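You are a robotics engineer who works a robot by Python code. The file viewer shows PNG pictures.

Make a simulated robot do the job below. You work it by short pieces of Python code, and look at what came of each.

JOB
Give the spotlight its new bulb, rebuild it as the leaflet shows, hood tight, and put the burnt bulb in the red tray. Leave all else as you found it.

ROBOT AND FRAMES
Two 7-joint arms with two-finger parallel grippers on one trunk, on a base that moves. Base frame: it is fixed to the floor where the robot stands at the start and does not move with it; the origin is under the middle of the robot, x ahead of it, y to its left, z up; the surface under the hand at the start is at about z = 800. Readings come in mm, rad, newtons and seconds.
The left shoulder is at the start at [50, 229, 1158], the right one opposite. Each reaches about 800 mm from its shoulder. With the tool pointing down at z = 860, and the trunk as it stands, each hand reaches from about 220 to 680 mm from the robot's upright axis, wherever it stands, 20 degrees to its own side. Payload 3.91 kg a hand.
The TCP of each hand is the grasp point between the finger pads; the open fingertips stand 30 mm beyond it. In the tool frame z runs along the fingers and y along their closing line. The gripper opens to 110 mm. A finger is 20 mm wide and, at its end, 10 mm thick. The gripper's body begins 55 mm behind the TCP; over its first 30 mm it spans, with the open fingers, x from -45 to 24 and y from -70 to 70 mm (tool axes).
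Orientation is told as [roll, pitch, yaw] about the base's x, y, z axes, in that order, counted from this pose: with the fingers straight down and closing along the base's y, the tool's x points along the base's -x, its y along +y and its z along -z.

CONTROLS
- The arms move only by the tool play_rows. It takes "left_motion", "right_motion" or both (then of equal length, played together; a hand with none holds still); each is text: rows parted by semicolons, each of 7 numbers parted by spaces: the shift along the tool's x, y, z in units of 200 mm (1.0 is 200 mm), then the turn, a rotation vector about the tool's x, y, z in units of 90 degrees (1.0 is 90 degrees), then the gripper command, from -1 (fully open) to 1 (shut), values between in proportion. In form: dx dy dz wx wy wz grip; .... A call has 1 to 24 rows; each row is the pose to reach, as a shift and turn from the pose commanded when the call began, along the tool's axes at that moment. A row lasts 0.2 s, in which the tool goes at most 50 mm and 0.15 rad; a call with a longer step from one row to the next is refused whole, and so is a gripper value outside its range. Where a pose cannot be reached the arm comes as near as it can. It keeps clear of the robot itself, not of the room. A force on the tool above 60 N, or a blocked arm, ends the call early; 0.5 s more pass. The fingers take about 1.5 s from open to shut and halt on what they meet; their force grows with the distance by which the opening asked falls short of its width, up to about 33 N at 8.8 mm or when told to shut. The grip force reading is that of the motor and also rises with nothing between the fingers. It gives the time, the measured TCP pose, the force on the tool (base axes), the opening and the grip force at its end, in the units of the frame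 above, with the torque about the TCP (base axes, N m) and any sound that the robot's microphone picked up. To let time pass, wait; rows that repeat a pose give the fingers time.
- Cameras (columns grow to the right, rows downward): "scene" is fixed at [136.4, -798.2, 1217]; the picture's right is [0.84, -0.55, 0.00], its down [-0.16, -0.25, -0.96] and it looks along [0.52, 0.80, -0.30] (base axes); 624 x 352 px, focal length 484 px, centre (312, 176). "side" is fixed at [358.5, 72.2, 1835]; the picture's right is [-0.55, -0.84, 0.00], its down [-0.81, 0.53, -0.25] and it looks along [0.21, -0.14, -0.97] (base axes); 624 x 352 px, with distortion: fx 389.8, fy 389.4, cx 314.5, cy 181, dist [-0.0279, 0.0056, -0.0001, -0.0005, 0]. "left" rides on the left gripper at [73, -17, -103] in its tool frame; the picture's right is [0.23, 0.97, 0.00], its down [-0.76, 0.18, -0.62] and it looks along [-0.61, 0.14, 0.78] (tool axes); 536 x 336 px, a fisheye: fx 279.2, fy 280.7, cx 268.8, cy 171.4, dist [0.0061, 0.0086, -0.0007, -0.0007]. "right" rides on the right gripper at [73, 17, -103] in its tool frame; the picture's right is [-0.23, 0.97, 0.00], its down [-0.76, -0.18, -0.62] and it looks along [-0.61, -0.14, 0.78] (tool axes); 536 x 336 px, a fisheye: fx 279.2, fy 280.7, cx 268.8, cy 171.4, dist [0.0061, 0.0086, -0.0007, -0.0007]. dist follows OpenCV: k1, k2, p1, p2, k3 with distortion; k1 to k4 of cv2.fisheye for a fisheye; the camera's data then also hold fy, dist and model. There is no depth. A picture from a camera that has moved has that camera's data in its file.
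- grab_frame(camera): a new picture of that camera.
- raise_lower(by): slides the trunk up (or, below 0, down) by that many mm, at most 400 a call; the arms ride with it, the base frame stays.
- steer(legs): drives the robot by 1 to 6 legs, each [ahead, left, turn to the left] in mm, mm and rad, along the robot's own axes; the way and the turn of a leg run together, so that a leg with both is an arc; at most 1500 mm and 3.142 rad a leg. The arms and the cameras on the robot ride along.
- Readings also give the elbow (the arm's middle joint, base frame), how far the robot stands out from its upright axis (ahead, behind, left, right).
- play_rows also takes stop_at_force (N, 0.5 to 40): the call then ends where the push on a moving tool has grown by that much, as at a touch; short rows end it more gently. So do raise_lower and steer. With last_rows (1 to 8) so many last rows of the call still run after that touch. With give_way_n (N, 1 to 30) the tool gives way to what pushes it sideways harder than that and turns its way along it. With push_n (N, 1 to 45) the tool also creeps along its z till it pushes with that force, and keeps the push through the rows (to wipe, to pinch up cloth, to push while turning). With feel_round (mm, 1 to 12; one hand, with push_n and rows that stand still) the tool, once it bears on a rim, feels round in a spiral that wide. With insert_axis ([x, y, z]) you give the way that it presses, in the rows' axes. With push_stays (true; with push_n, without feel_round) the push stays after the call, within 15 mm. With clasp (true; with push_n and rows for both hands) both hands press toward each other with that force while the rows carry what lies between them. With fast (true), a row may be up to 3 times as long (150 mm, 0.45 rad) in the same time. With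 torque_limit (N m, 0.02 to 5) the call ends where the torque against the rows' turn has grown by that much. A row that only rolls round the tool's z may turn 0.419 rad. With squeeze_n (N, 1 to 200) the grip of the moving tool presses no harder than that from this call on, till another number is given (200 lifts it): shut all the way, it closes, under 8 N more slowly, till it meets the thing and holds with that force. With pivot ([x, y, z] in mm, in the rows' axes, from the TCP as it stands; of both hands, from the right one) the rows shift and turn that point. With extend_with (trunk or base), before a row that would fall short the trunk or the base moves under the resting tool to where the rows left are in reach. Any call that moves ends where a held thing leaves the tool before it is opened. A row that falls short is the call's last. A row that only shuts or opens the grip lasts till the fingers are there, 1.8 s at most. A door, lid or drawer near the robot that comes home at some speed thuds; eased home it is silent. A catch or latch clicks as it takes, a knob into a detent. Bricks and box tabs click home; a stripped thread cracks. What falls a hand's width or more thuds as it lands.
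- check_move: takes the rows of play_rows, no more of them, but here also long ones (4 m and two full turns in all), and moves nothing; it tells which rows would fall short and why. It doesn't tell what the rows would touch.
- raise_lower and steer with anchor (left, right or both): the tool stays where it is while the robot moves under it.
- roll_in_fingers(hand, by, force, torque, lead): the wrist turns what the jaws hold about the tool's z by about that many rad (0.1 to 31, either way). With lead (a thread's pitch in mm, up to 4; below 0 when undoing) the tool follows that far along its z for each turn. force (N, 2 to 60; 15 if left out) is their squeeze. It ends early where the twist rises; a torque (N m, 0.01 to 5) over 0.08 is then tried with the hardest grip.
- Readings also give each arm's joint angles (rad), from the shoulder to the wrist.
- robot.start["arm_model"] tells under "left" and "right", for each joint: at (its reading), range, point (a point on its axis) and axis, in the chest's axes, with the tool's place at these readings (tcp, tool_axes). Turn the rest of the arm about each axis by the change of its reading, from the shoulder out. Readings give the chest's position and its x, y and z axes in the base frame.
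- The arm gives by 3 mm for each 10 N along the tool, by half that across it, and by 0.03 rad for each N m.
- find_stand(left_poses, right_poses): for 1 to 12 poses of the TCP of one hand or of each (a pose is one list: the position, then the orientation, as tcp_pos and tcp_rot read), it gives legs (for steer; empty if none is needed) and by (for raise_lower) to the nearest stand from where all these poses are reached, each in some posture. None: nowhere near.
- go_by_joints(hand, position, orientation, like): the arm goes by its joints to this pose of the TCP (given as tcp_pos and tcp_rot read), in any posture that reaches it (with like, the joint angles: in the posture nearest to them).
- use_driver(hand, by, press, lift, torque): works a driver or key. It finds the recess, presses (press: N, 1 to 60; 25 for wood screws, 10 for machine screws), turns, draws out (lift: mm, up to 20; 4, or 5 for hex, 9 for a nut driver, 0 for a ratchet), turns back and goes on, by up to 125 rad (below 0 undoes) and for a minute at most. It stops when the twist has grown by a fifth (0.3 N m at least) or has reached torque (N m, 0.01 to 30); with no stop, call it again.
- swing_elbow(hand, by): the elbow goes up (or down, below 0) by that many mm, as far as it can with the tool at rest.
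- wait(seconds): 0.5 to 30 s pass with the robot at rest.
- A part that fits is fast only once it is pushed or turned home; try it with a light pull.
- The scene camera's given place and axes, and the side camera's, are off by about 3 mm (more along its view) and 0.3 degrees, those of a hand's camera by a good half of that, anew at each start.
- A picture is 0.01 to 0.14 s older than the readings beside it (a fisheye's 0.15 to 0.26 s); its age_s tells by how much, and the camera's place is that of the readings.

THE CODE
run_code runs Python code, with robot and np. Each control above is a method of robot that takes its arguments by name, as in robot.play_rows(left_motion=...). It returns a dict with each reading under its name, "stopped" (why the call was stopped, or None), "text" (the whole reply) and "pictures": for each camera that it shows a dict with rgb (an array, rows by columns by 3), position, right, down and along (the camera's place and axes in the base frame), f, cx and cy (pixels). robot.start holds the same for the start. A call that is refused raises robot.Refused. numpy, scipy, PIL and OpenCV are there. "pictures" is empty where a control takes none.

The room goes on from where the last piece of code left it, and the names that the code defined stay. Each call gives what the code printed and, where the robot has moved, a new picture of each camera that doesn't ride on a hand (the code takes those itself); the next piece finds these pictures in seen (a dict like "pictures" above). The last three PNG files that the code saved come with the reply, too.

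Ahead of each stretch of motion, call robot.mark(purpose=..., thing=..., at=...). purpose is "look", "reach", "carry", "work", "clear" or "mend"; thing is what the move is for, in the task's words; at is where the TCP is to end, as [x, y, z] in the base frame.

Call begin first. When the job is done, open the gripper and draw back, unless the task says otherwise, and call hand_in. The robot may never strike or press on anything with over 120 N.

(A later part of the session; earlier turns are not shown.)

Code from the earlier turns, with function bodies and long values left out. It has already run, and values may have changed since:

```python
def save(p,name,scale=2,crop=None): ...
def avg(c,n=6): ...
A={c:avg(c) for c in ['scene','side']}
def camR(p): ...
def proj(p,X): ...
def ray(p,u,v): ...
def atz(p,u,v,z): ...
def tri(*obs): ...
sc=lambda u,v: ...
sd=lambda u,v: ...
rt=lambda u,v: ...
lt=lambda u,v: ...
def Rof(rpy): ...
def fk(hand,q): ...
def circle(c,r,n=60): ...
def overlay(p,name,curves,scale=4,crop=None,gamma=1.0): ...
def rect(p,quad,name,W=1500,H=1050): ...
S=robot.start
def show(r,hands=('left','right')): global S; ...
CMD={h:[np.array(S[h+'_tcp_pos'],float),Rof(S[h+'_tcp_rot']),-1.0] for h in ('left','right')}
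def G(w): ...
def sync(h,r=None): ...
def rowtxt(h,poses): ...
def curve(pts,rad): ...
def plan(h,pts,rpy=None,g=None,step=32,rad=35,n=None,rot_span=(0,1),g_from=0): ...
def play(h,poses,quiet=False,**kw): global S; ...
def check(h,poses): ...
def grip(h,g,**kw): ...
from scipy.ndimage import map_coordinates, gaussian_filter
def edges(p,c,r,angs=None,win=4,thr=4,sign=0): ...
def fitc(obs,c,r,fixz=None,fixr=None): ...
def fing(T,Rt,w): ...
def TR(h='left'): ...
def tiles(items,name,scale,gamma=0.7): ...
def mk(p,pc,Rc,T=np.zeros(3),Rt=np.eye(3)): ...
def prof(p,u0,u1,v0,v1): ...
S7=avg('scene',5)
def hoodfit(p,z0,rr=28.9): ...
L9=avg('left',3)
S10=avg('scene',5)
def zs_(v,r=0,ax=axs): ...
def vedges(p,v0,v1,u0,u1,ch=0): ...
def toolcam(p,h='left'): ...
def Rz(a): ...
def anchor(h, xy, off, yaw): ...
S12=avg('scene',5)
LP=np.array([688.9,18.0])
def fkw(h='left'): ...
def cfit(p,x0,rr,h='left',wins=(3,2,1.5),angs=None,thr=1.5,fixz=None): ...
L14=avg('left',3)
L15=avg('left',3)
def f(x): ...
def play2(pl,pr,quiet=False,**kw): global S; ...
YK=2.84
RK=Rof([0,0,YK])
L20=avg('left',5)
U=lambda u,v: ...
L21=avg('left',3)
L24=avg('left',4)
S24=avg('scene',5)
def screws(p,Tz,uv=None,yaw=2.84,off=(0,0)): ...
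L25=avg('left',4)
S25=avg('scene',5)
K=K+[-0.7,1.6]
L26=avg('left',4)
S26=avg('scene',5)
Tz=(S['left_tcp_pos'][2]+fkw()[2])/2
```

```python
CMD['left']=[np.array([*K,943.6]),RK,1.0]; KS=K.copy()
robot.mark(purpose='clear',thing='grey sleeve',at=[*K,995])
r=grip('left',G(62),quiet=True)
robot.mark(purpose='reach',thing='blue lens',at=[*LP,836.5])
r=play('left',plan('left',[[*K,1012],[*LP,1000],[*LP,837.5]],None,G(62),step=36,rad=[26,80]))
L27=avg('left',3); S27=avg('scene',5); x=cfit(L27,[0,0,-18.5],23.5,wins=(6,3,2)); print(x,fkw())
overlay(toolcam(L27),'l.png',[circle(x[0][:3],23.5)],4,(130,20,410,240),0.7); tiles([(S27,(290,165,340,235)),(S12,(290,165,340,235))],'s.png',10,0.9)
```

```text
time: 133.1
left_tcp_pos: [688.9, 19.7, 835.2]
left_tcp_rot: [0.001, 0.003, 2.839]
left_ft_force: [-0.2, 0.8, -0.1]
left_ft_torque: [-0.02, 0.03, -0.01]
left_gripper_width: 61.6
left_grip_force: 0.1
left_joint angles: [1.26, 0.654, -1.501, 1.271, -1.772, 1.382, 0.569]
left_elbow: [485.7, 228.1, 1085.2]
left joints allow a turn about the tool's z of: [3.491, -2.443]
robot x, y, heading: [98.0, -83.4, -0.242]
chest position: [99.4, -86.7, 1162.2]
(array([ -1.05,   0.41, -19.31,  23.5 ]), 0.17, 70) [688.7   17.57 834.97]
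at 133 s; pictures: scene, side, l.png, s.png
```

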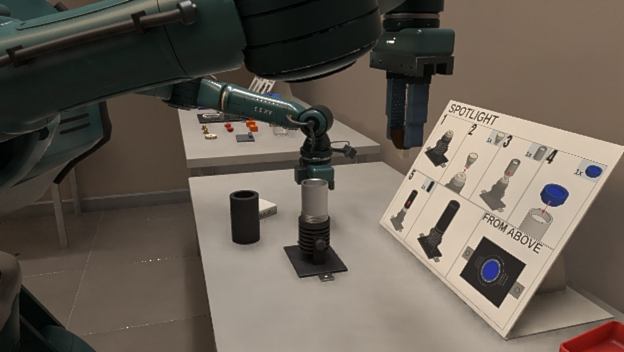

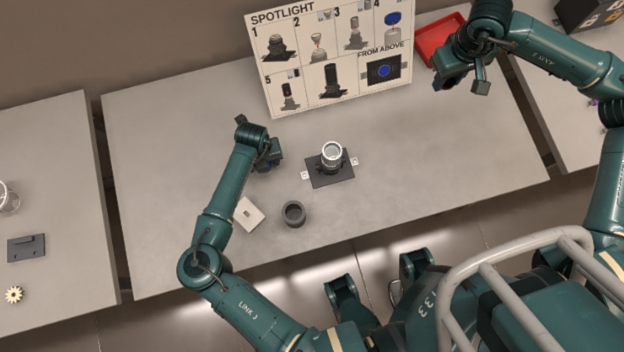

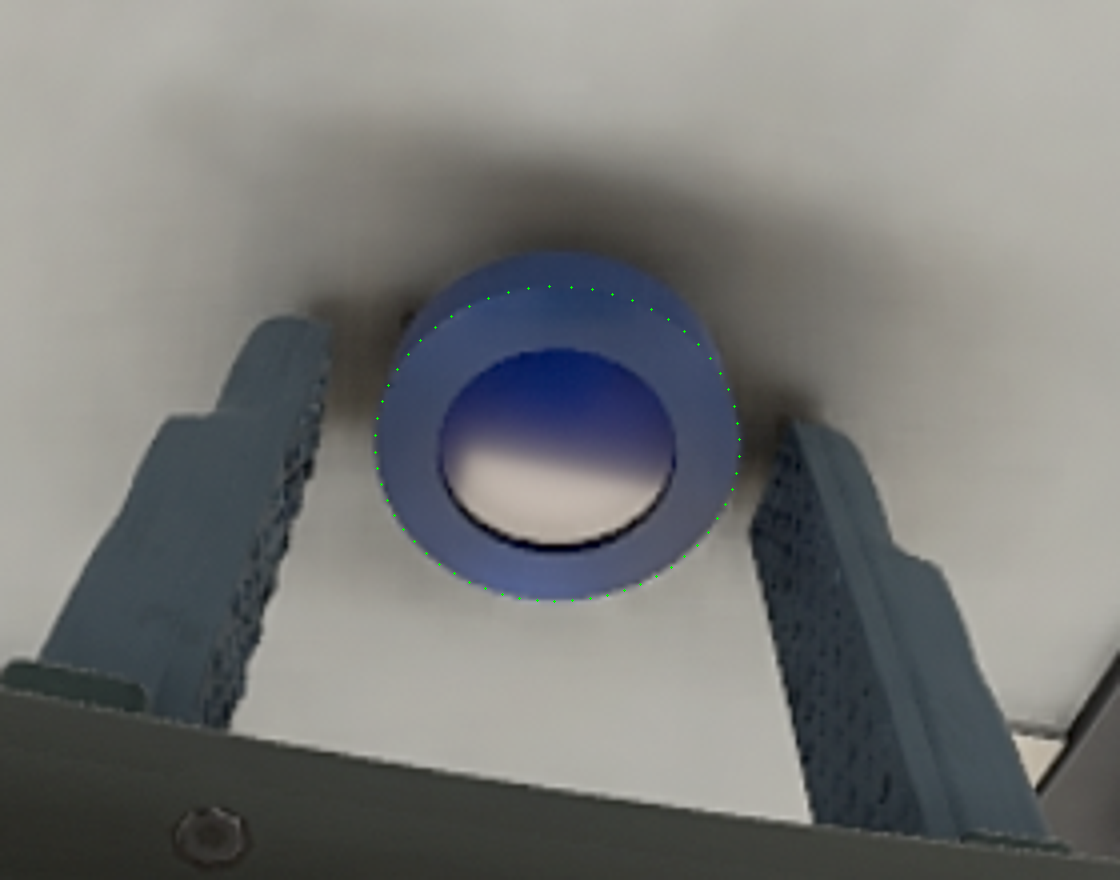

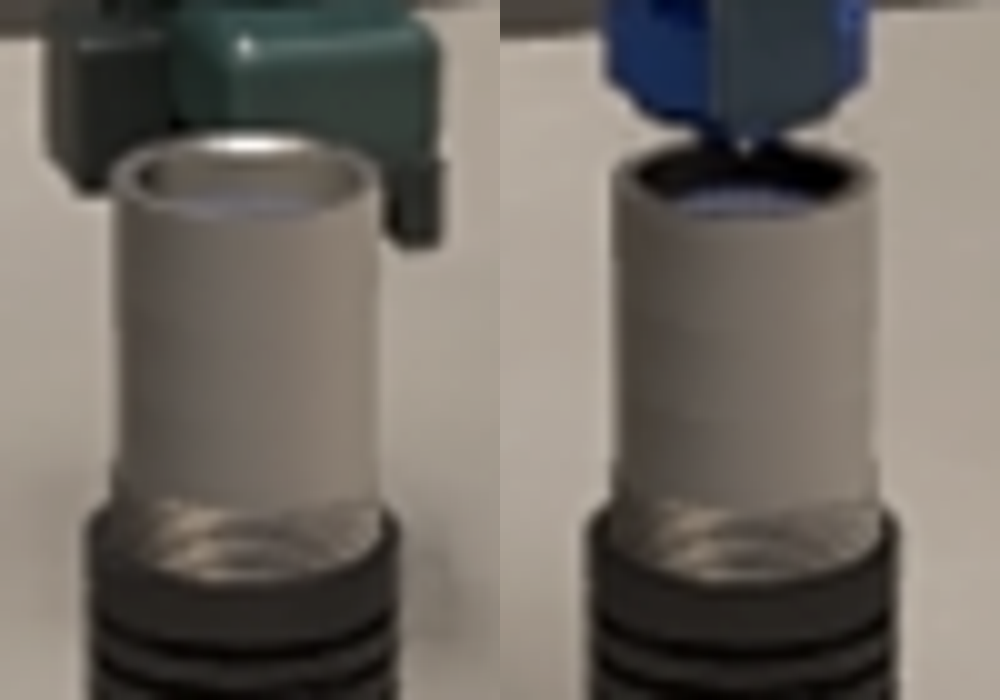

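```python
r=grip('left',1.0,squeeze_n=14,quiet=True); print(r['left_gripper_width'])
robot.mark(purpose='carry',thing='blue lens',at=[584,-128,982])
K=np.array([583.6,-127.8])
ps=plan('left',[[*LP,1020],[*K,1020],[*K,996]],step=34,rad=[75,20])+[(np.array([*K,992]),RK,1.0)]
r=play('left',ps)
L28=avg('left',4); S28=avg('scene',5); Tz=(S['left_tcp_pos'][2]+fkw()[2])/2
print(fkw(),screws(L28,Tz),cfit(L28,[-1,0.4,-19.3],23.5))
print(vedges(S28,173,177,290,338),vedges(S28,190,196,290,338))
overlay(L28,'l.png',[],6,(180,10,360,190),0.9); overlay(S28,'s.png',[],12,(280,150,350,225),0.9)
```

```text
46.2
time: 137.6
left_tcp_pos: [581.6, -127.3, 991.4]
left_tcp_rot: [0.001, 0.003, 2.839]
left_ft_force: [-0.4, 0.3, -0.7]
left_ft_torque: [-0.03, -0.03, -0.01]
left_gripper_width: 46.2
left_grip_force: 12.1
left_joint angles: [1.511, 0.435, -1.433, 1.593, -1.623, 1.682, 1.094]
left_elbow: [511.8, 165.4, 1147.7]
left joints allow a turn about the tool's z of: [4.014, -1.92]
robot x, y, heading: [98.0, -83.4, -0.242]
chest position: [99.3, -86.7, 1162.0]
[ 582.62 -128.74  990.39] (array([  -1.75,   -0.38, -187.9 ]), array([ -0.64, 143.65,   0.  ])) (array([ -0.59,   0.37, -17.31,  23.5 ]), 0.17, 67)
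(array([301.24, 326.99]), np.float64(25.74312043003573), np.float64(314.1141831658375)) (array([301.41, 327.84]), np.float64(26.427023423611843), np.float64(314.6261829446827))
at 138 s; pictures: scene, side, l.png, s.png
```

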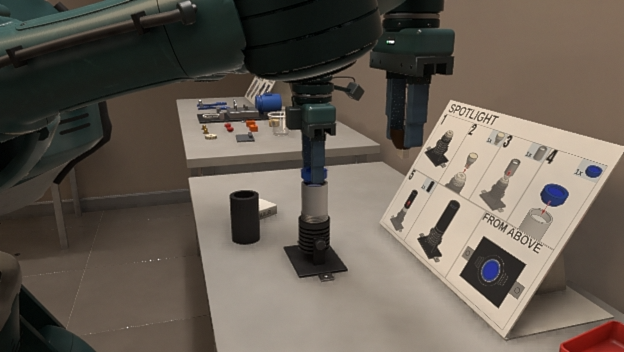

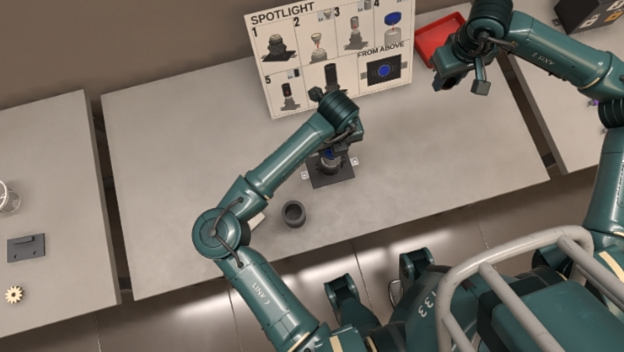

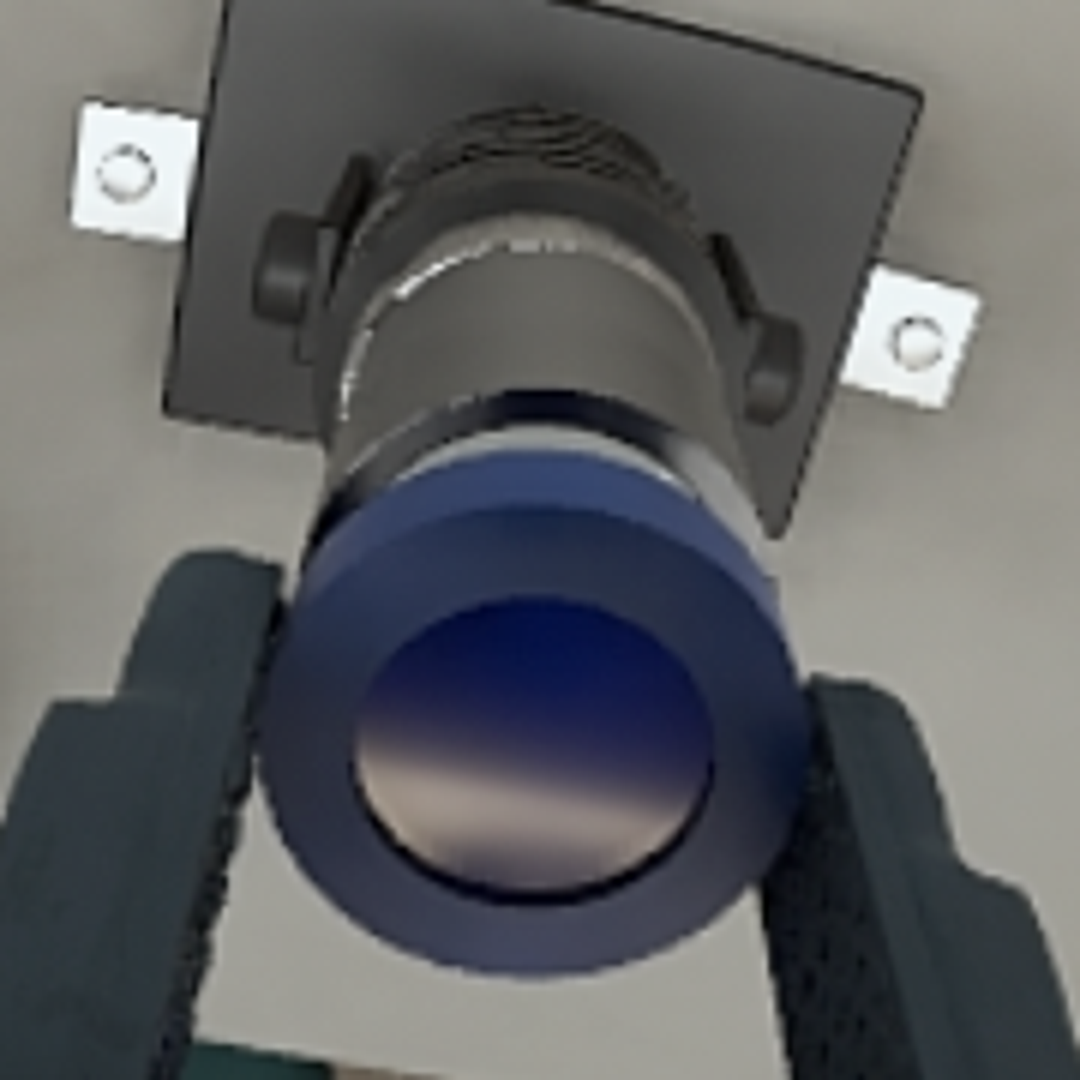

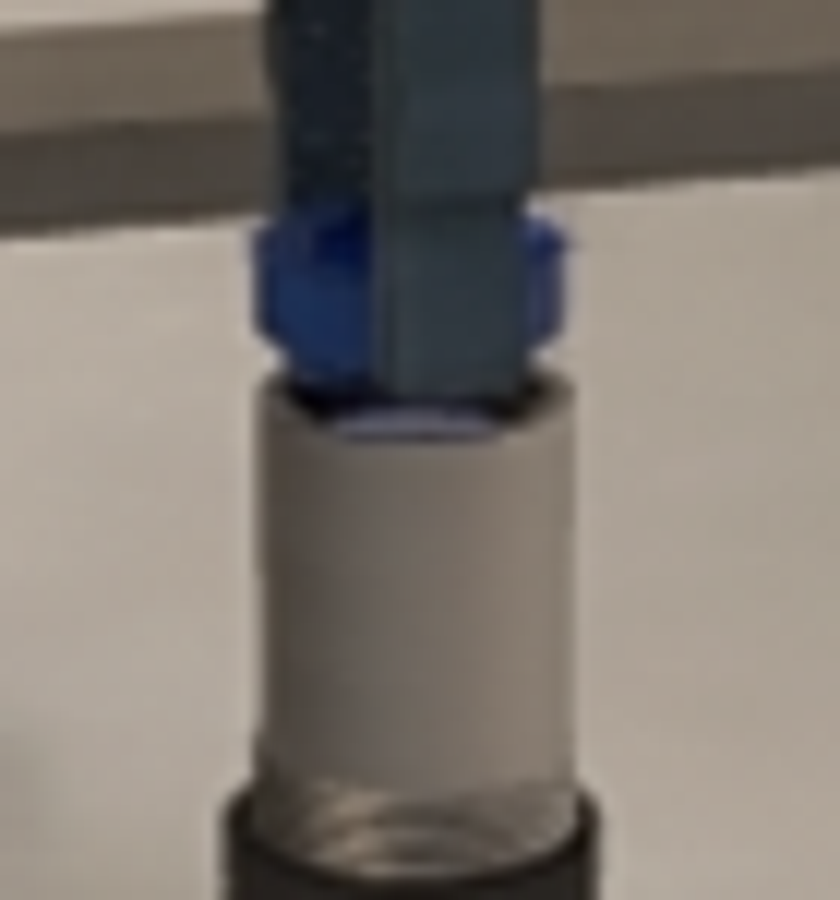

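```python
K=K+[0.8,0.2]
r=play('left',[(np.array([*K,z]),RK,1.0) for z in(990.5,988.5,986,983.5,981,978.5,976.5)],stop_at_force=3)
L29=avg('left',4); S29=avg('scene',5)
print(fkw(),cfit(L29,[-0.6,0.4,-17.3],23.5))
tiles([(S29,(290,165,340,235)),(S10,(290,165,340,235))],'s.png',12,0.9)
```

```text
time: 139.5
left_tcp_pos: [584.5, -127.5, 981.5]
left_tcp_rot: [0.001, 0.003, 2.839]
left_ft_force: [-0.1, -0.6, 1.0]
left_ft_torque: [-0.04, 0.01, 0.04]
left_gripper_width: 46.2
left_grip_force: 11.6
left_joint angles: [1.496, 0.436, -1.443, 1.588, -1.637, 1.665, 1.089]
left_elbow: [508.8, 164.1, 1140.2]
left joints allow a turn about the tool's z of: [4.014, -1.92]
robot x, y, heading: [98.0, -83.4, -0.242]
chest position: [99.3, -86.6, 1161.9]
stopped in row 7 (left hand): the force on the tool changed by as much as was asked; the commanded pose now lies on the row's line, as far along as the tool got
[ 584.37 -128.44  980.61] (array([ -0.61,   0.37, -17.25,  23.5 ]), 0.14, 67)
at 140 s; pictures: scene, side, s.png
```

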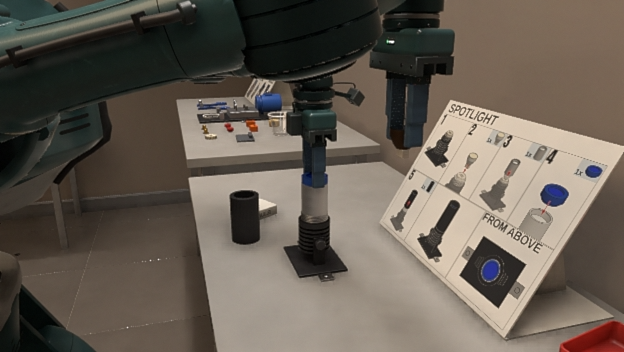

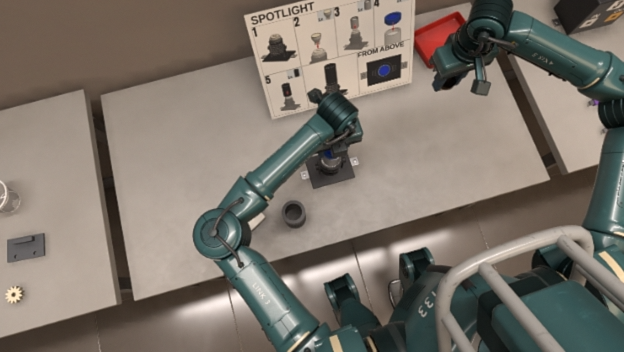

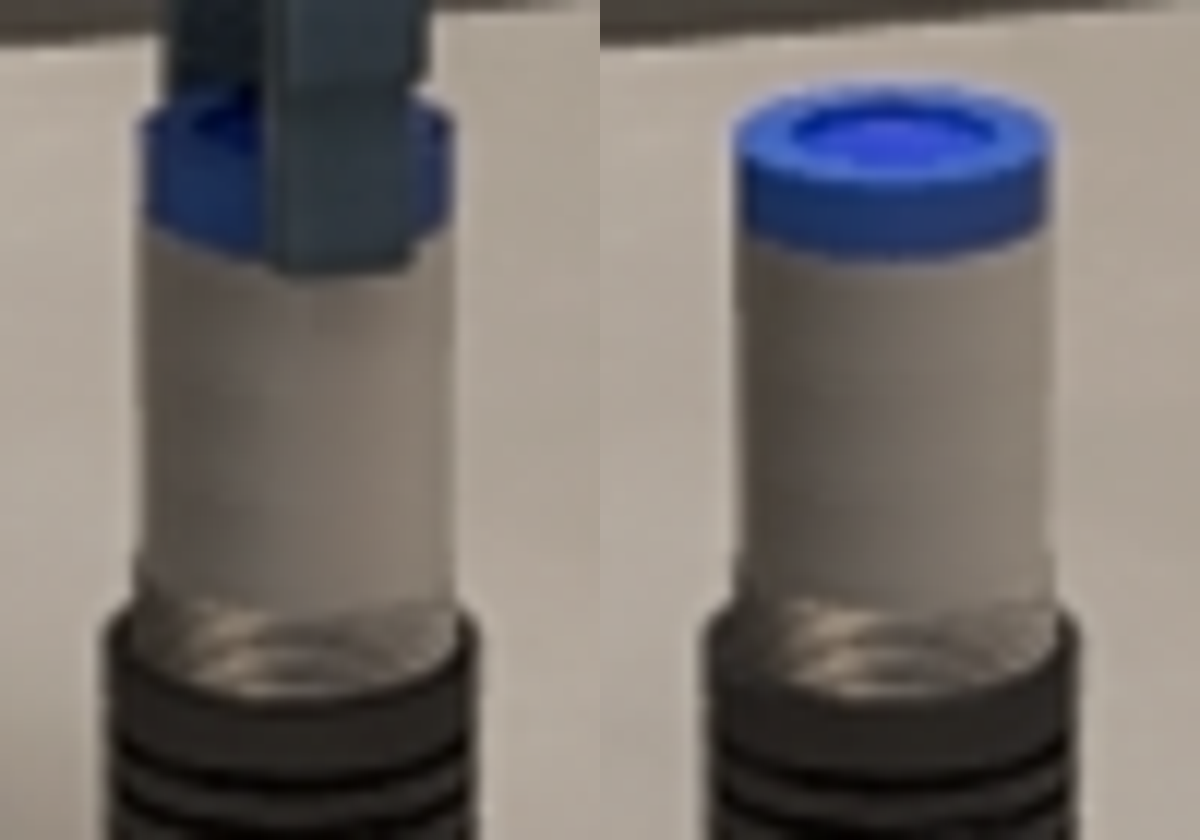

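```python
CMD['left']=[np.array([*K,981.2]),RK,1.0]; HP=np.array([520.,24.3])
robot.mark(purpose='clear',thing='blue lens',at=[*K,1005])
r=grip('left',G(74),quiet=True)
robot.mark(purpose='reach',thing='hood',at=[*HP,875])
r=play('left',plan('left',[[*K,1016],[*HP,1010],[*HP,876]],None,G(74),step=36,rad=[20,60]))
L30=avg('left',3); S30=avg('scene',5); x=cfit(L30,[0,0,22],28.9,wins=(6,3,2)); print(x,fkw())
overlay(toolcam(L30),'l.png',[circle(x[0][:3],28.9)],4,(130,20,410,240),0.6); tiles([(S30,(290,165,340,235)),(S10,(290,165,340,235))],'s.png',10,0.9)
print(vedges(S30,178,183,290,338),vedges(S10,178,183,290,338))
```

```text
time: 143.0
left_tcp_pos: [519.5, 23.0, 875.7]
left_tcp_rot: [0.001, 0.001, 2.839]
left_ft_force: [-0.6, -0.4, -0.4]
left_ft_torque: [0.01, -0.03, 0.0]
left_gripper_width: 74.3
left_grip_force: 0.0
left_joint angles: [1.255, 0.953, -1.529, 2.073, -1.834, 1.468, 1.072]
left_elbow: [442.6, 312.3, 1099.2]
left joints allow a turn about the tool's z of: [4.014, -1.92]
robot x, y, heading: [98.0, -83.4, -0.242]
chest position: [99.5, -85.1, 1161.0]
(array([-2.58, -1.28, 24.3 , 28.9 ]), 0.54, 33) [519.84  24.16 875.64]
(array([301.75, 327.69]), np.float64(25.93309973958884), np.float64(314.71957000402256)) (array([301.36, 327.52]), np.float64(26.156962872689235), np.float64(314.44165279184335))
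at 143 s; pictures: scene, side, l.png, s.png
```

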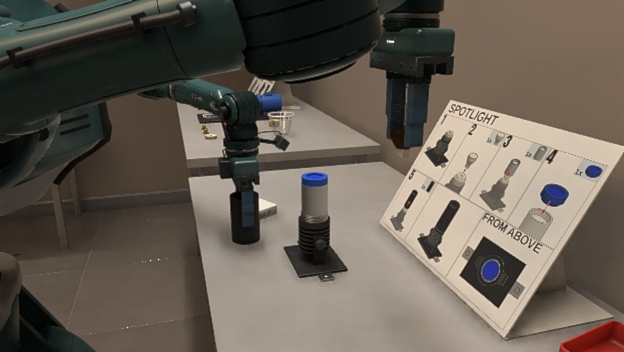

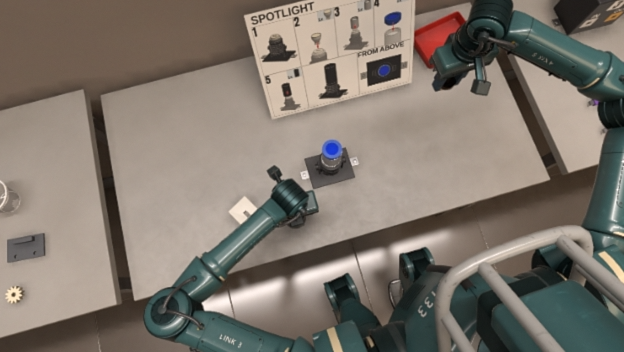

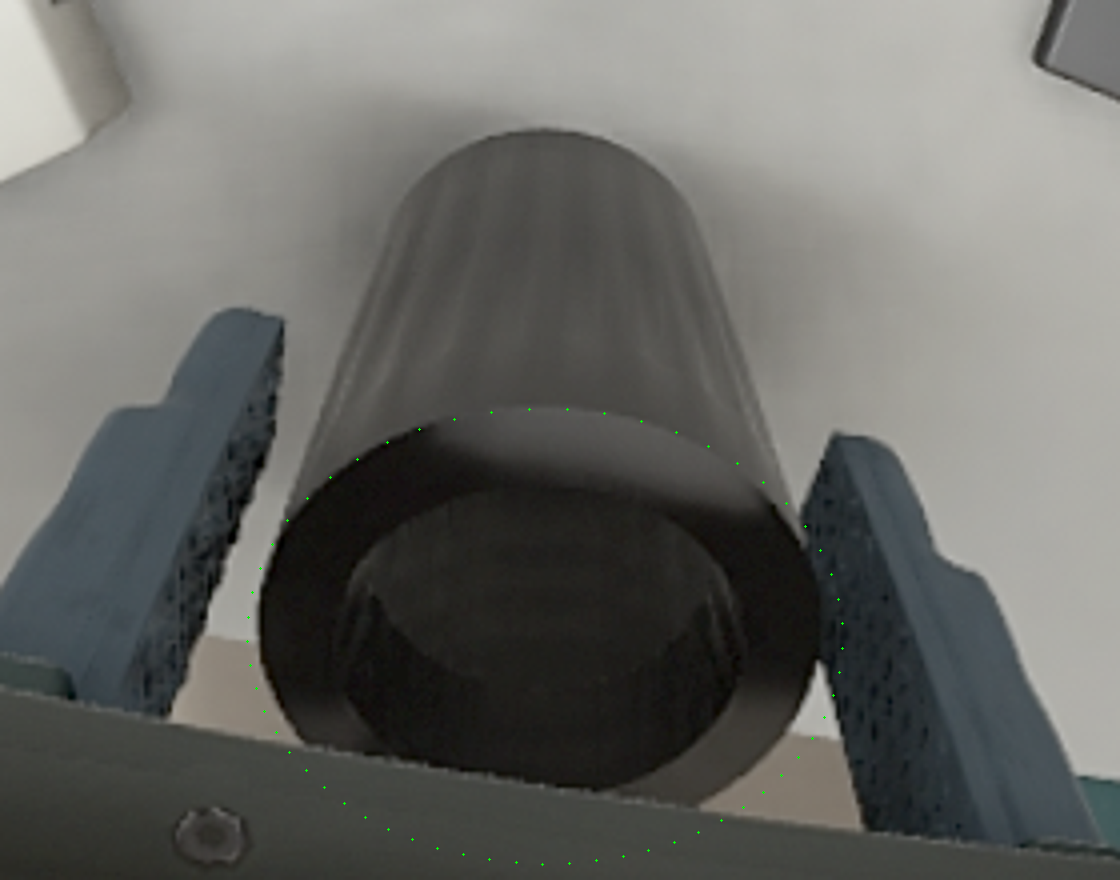

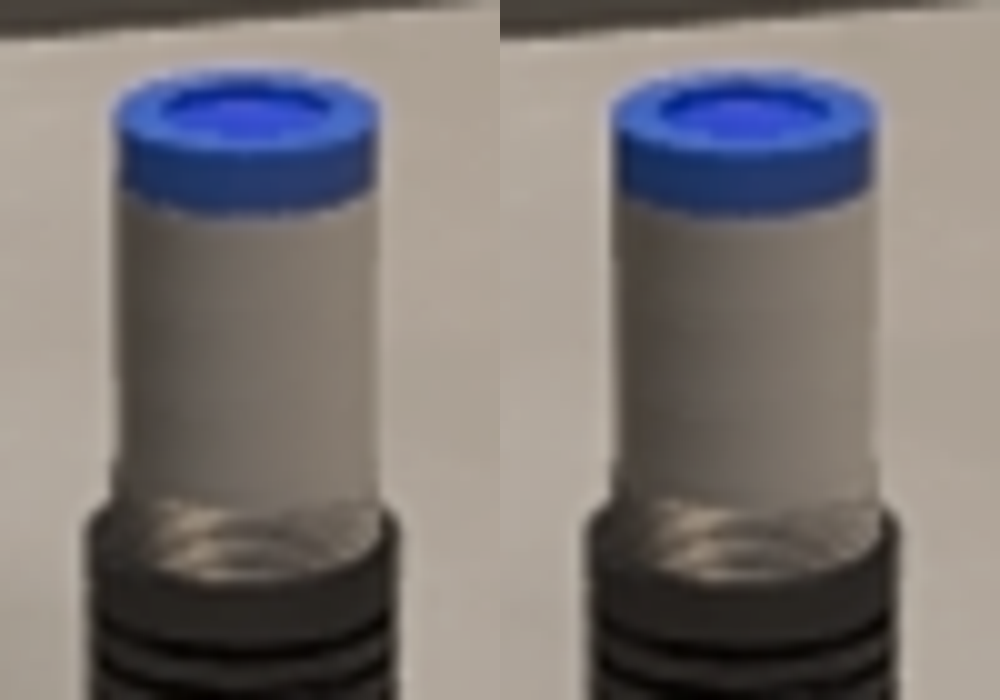

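```python
q=toolcam(L30); m=np.array([(258,620),(823,615),(540,408),(700,805),(300,743),(400,437),(750,480)])/4+[130,20]
x=fitc([(q,m)],[0,0,21],28.9,fixr=28.9); print(x)
print(cfit(L30,[x[0][0],x[0][1],x[0][2]-95.5],28.9,angs=np.arange(125,235,3),fixz=x[0][2]-95.5,wins=(4,2)))
print(cfit(L9,[0.3,0.3,21.9-95.5],28.9,angs=np.arange(125,235,3),fixz=21.9-95.5,wins=(4,2)))
```

```text
(array([ 0.28, -1.15, 19.08, 28.9 ]), 0.09, 9)
(array([  0.27,  -1.51, -76.42,  28.99]), 0.09, 39)
(array([  0.81,   0.15, -73.6 ,  28.83]), 0.1, 39)
at 143 s; pictures: none, as the robot has not moved
```

```python
H2=HP+Rz(YK)@np.array([0.1,-1.1])
r=play('left',[(np.array([*H2,876]),RK,G(64)),(np.array([*H2,876]),RK,1.0)],squeeze_n=200)
robot.mark(purpose='carry',thing='hood',at=[584.8,-128.3,970])
K=np.array([584.9,-128.3])
ps=plan('left',[[*H2,1072],[*K,1072],[*K,1052]],step=34,rad=[70,18])+[(np.array([*K,1047]),RK,1.0)]
r=play('left',ps)
L31=avg('left',4); S31=avg('scene',5); Tz=(S['left_tcp_pos'][2]+fkw()[2])/2
print(fkw(),screws(L31,Tz),cfit(L31,[0.3,0.2,-76],28.9,angs=np.arange(125,235,3),fixz=-76,wins=(2,2)))
print(vedges(S31,167,171,288,342),vedges(S31,190,196,290,338))
overlay(L31,'l.png',[],4,(130,0,410,230),0.7); overlay(S31,'s.png',[],9,(275,105,355,225),0.8)
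```

```text
time: 144.1
left_tcp_pos: [519.3, 24.1, 876.4]
left_tcp_rot: [0.002, 0.0, 2.838]
left_ft_force: [0.3, -0.6, -0.4]
left_ft_torque: [0.02, -0.01, 0.0]
left_gripper_width: 55.8
left_grip_force: 32.8
left_joint angles: [1.255, 0.956, -1.529, 2.075, -1.836, 1.47, 1.072]
left_elbow: [441.1, 313.1, 1100.6]
left joints allow a turn about the tool's z of: [4.014, -1.92]
robot x, y, heading: [98.0, -83.4, -0.242]
chest position: [99.5, -85.1, 1161.0]
time: 147.4
left_tcp_pos: [584.2, -128.0, 1046.0]
left_tcp_rot: [0.004, 0.002, 2.838]
left_ft_force: [-0.4, 0.6, -1.1]
left_ft_torque: [0.01, 0.02, 0.01]
left_gripper_width: 55.8
left_grip_force: 33.3
left_joint angles: [1.651, 0.424, -1.445, 1.557, -1.499, 1.728, 1.086]
left_elbow: [508.6, 159.5, 1189.9]
left joints allow a turn about the tool's z of: [4.014, -1.92]
robot x, y, heading: [98.0, -83.4, -0.242]
chest position: [99.6, -85.1, 1161.3]
[ 584.41 -127.6  1046.07] (array([   0.  ,   -0.38, -243.03]), array([ -0.64, 144.65,   0.  ])) (array([  0.44,   0.1 , -76.  ,  29.17]), 0.17, 34)
(array([298.28, 330.64]), np.float64(32.35997790243073), np.float64(314.4615204827469)) (array([301.4 , 327.69]), np.float64(26.288699434753653), np.float64(314.54822978792356))
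at 147 s; pictures: scene, side, l.png, s.png
```

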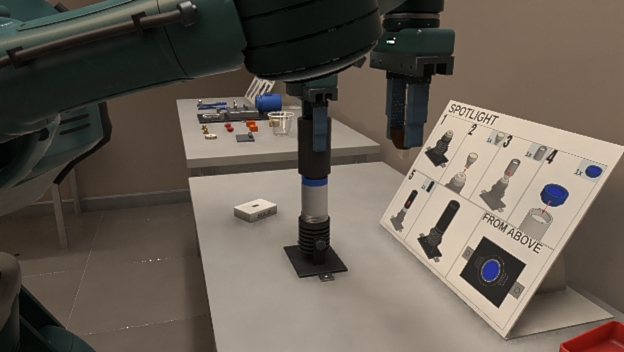

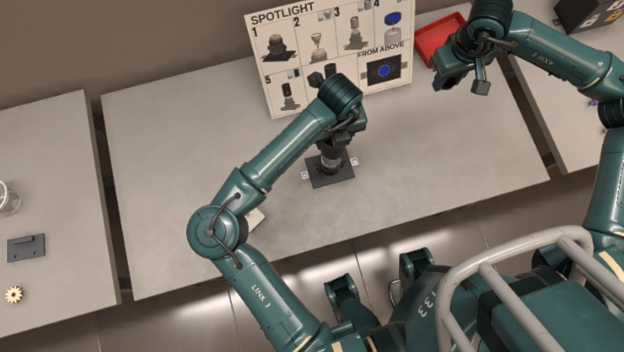

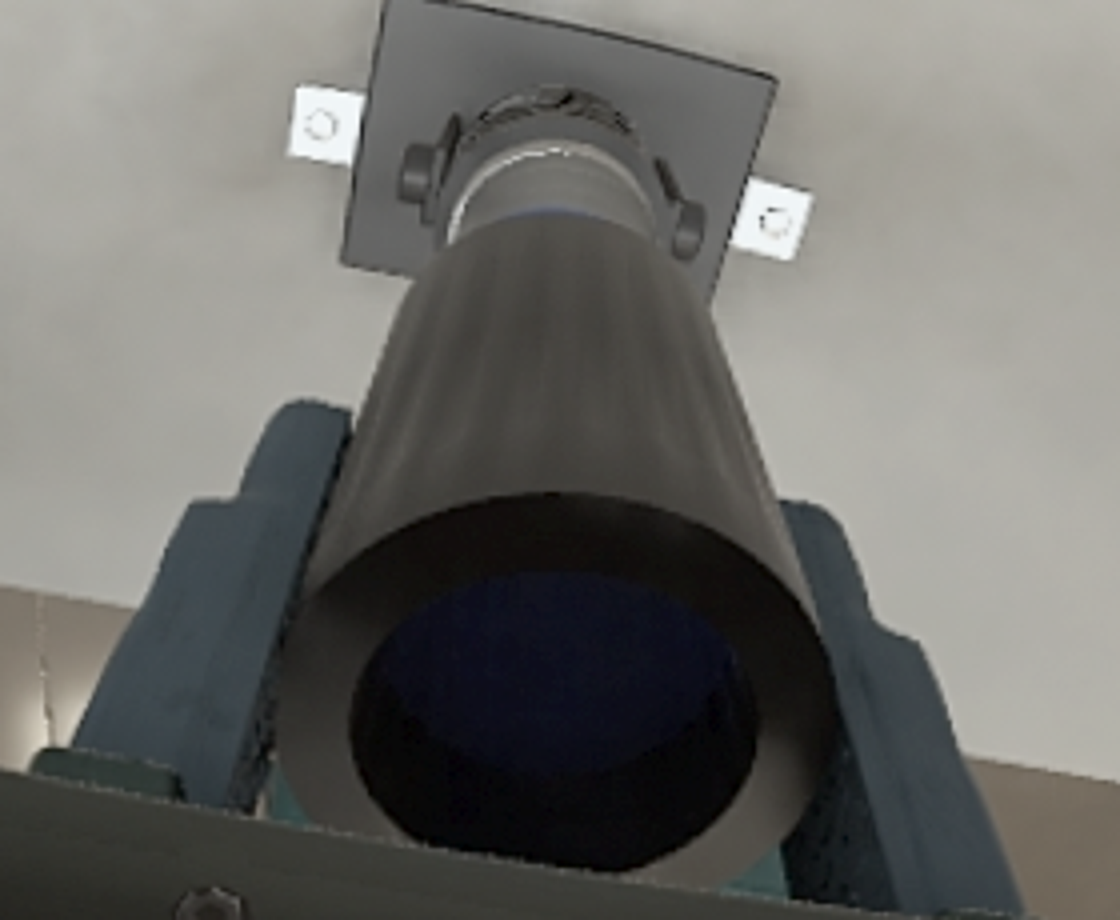

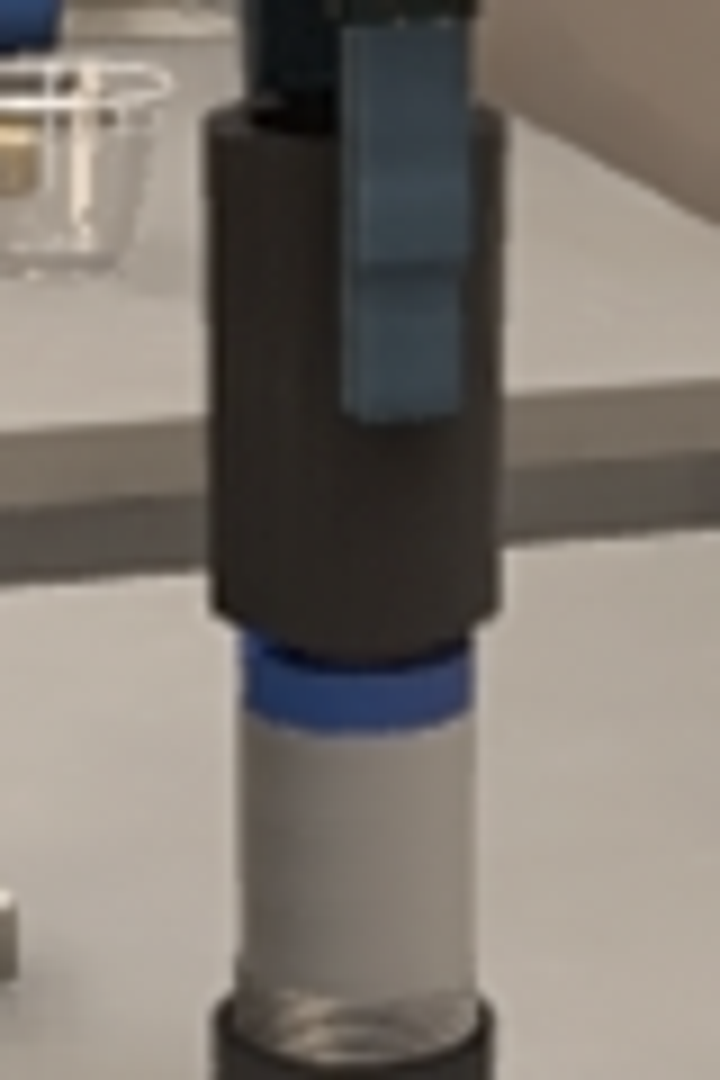

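```python
K2=K+[-0.3,0.4]
zs=np.linspace(1047,964,18)[1:]
r=play('left',[(np.array([*(K+(K2-K)*min(1,(i+1)/3)),z]),RK,1.0) for i,z in enumerate(zs)],stop_at_force=4)
L32=avg('left',4); S32=avg('scene',5); Tz=(S['left_tcp_pos'][2]+fkw()[2])/2
print(fkw(),screws(L32,Tz),vedges(S32,204,210,288,342),vedges(A['scene'],204,210,288,342))
tiles([(p,(292,150,336,240)) for p in (S32,S7,A['scene'])],'a.png',9,0.5)
```

```text
time: 151.4
left_tcp_pos: [584.8, -128.6, 970.2]
left_tcp_rot: [0.002, 0.0, 2.838]
left_ft_force: [-0.1, -0.5, 0.4]
left_ft_torque: [0.03, 0.05, -0.04]
left_gripper_width: 55.8
left_grip_force: 32.9
left_joint angles: [1.525, 0.438, -1.517, 1.585, -1.611, 1.604, 1.087]
left_elbow: [509.5, 162.1, 1149.1]
left joints allow a turn about the tool's z of: [4.014, -1.92]
robot x, y, heading: [98.0, -83.4, -0.242]
chest position: [99.5, -85.1, 1161.3]
stopped in row 17 (left hand): the force on the tool changed by as much as was asked; the commanded pose now lies on the row's line, as far along as the tool got
[ 584.72 -127.48  968.77] (array([   0.75,    0.12, -166.48]), array([ -0.64, 145.15,   0.  ])) (array([298.44, 330.17]), np.float64(31.725540710985683), np.float64(314.30492384919273)) (array([298.44, 330.17]), np.float64(31.731077675820984), np.float64(314.30912290870697))
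at 151 s; pictures: scene, side, a.png
```

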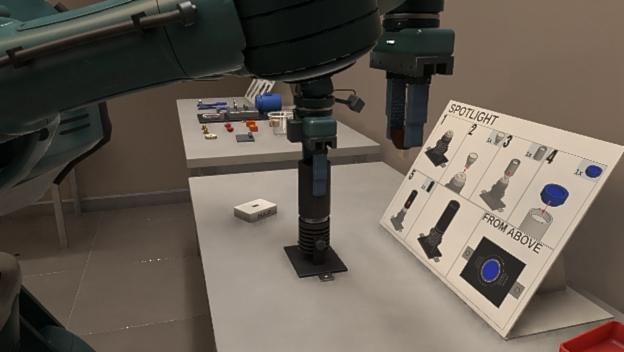

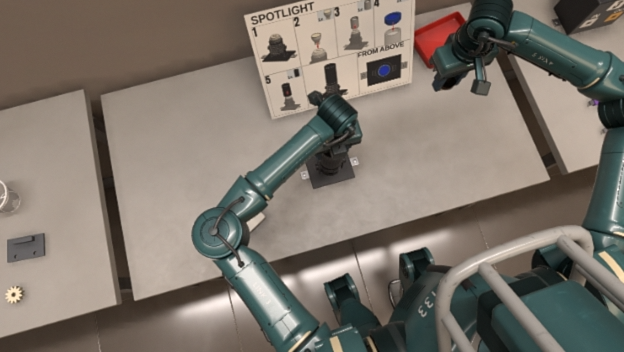

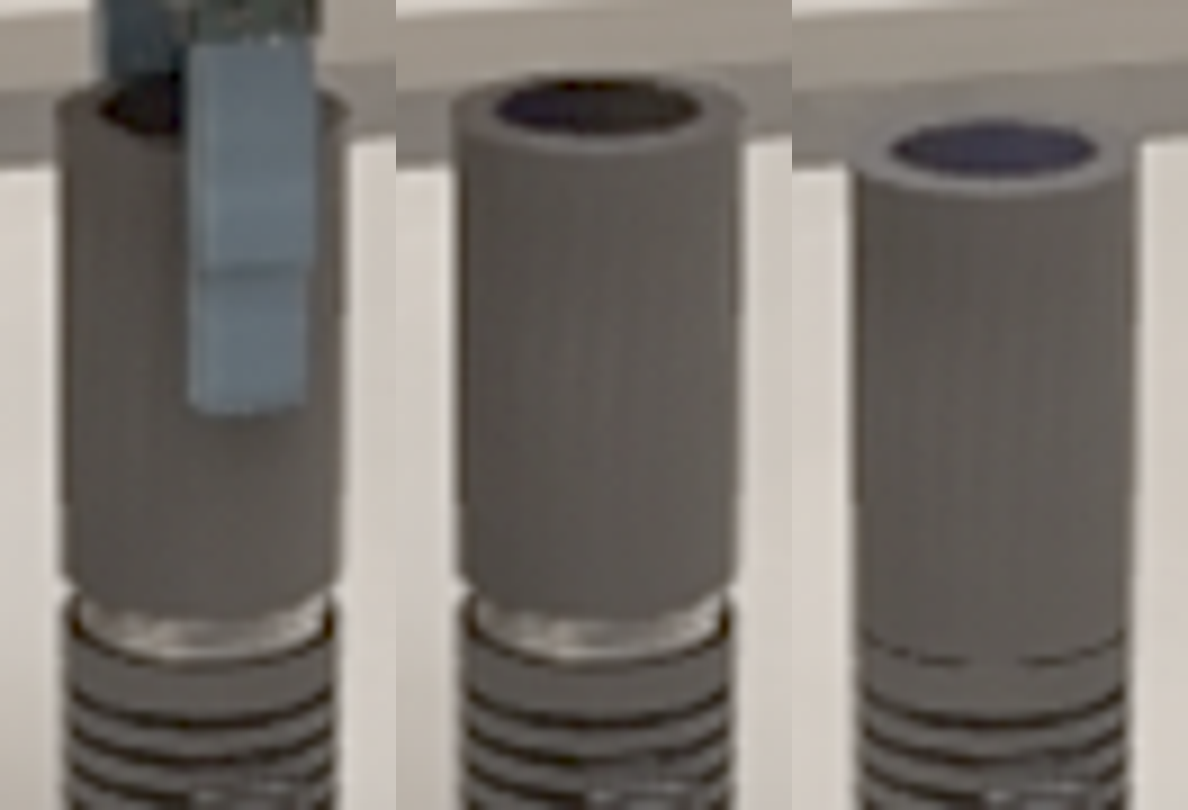

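```python
robot.mark(purpose='work',thing='hood',at=[584.7,-128,960.5])
rows='; '.join('0 0 0 0 0 %.4f 1'%(a/(np.pi/2)) for a in np.cumsum([0.2,0.3]+[0.4]*8))
r=robot.play_rows(left_motion=rows,push_n=4,torque_limit=0.3); show(r,('left',))
S33=avg('scene',5)
tiles([(p,(292,150,336,240)) for p in (S33,S32,A['scene'])],'a.png',9,0.5)
print(prof(S33,307,322,213,226),prof(S32,307,322,213,226))
```

```text
time: 154.1
left_tcp_pos: [586.7, -129.4, 967.8]
left_tcp_rot: [0.001, -0.001, -0.865]
left_ft_force: [2.4, -1.7, 2.2]
left_ft_torque: [0.06, 0.06, 0.05]
left_gripper_width: 55.8
left_grip_force: 33.3
left_joint angles: [1.534, 0.435, -1.534, 1.578, -1.604, 1.593, -2.616]
left_elbow: [512.8, 162.7, 1151.5]
left joints allow a turn about the tool's z of: [0.349, -5.585]
robot x, y, heading: [98.0, -83.5, -0.242]
chest position: [99.6, -85.2, 1161.3]
[27. 27. 27. 27. 27. 26. 31. 49. 53. 53. 20. 24. 30.] [28. 27. 28. 28. 27. 31. 48. 51. 55. 58. 23. 23. 30.]
at 154 s; pictures: scene, side, a.png
```

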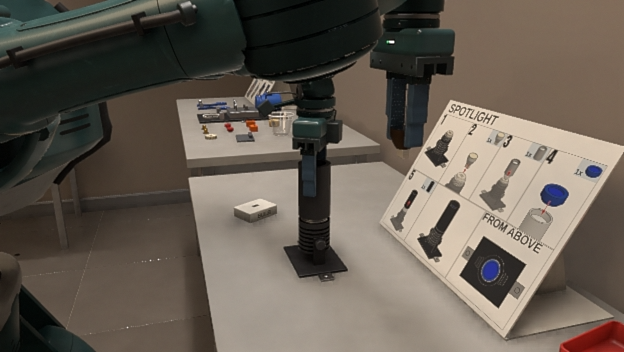

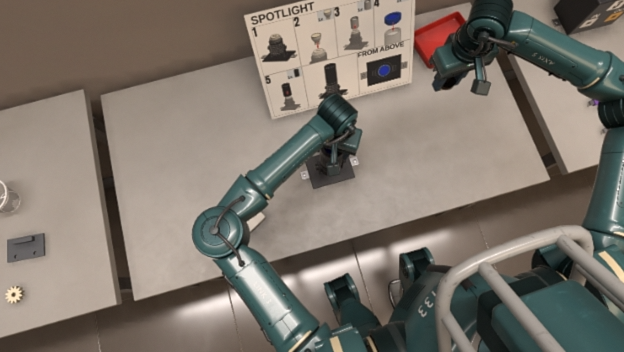

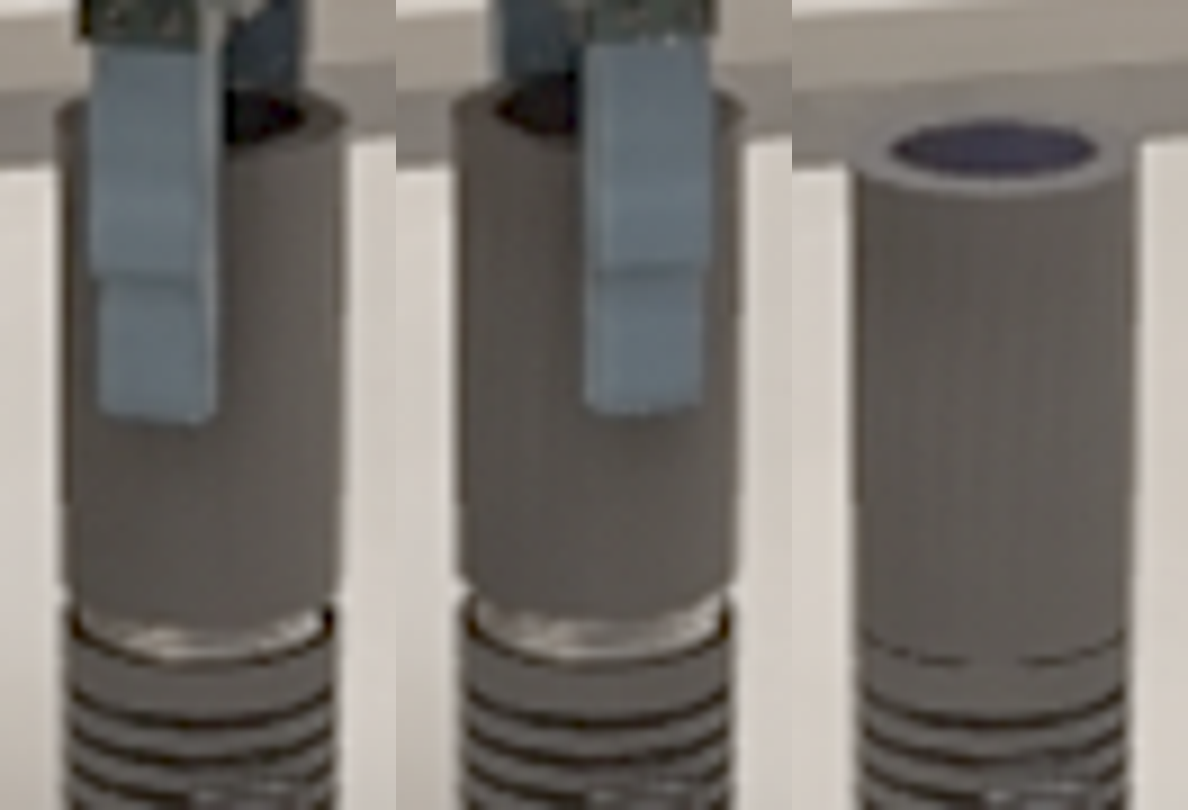

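```python
def roll_rows(steps,g): return '; '.join('0 0 0 0 0 %.4f %.4f'%(a/(np.pi/2),g) for a in np.cumsum(steps))
st=np.array([0.3]+[0.4]*12+[0.3])
for k in range(2):
    r=robot.play_rows(left_motion=roll_rows(np.r_[0,-st],G(68))); S=r; print('back',r['time'],r['left_tcp_pos'],r['left_gripper_width'],r['stopped'])
    if r['stopped']: break
    r=robot.play_rows(left_motion='0 0 0 0 0 0 1'); print('shut',r['left_ft_force'],r['left_gripper_width'])
    r=robot.play_rows(left_motion=roll_rows(st,1),push_n=3,torque_limit=0.3); show(r,('left',))
    if r['stopped']: break
S34=avg('scene',5)
tiles([(p,(292,150,336,240)) for p in (S34,S33,A['scene'])],'a.png',9,0.5)
print(prof(S34,307,322,213,226))
```

```text
back 158.2 [585.3, -128.2, 965.9] 67.9 None
shut [1.9, -2.5, -0.4] 57.5
time: 162.9
left_tcp_pos: [585.6, -127.4, 963.8]
left_tcp_rot: [0.001, 0.002, -0.864]
left_ft_force: [0.5, 0.2, 2.7]
left_ft_torque: [0.03, 0.03, 0.04]
left_gripper_width: 57.5
left_grip_force: 33.1
left_joint angles: [1.515, 0.435, -1.524, 1.581, -1.623, 1.597, -2.613]
left_elbow: [509.5, 163.0, 1147.3]
left joints allow a turn about the tool's z of: [0.349, -5.585]
robot x, y, heading: [98.0, -83.4, -0.242]
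chest position: [99.0, -85.8, 1163.2]
back 166.6 [584.8, -128.3, 962.0] 68.3 None
shut [3.1, -2.0, -0.1] 57.6
time: 171.2
left_tcp_pos: [585.0, -127.3, 959.9]
left_tcp_rot: [0.0, 0.0, -0.862]
left_ft_force: [0.8, 0.1, 4.4]
left_ft_torque: [0.08, 0.02, 0.03]
left_gripper_width: 57.6
left_grip_force: 33.1
left_joint angles: [1.499, 0.438, -1.513, 1.583, -1.637, 1.599, -2.613]
left_elbow: [512.1, 163.1, 1143.5]
left joints allow a turn about the tool's z of: [0.349, -5.585]
robot x, y, heading: [98.0, -83.4, -0.242]
chest position: [98.8, -85.8, 1163.1]
[26. 27. 27. 27. 27. 27. 27. 27. 31. 41. 24. 25. 29.]
at 171 s; pictures: scene, side, a.png
```

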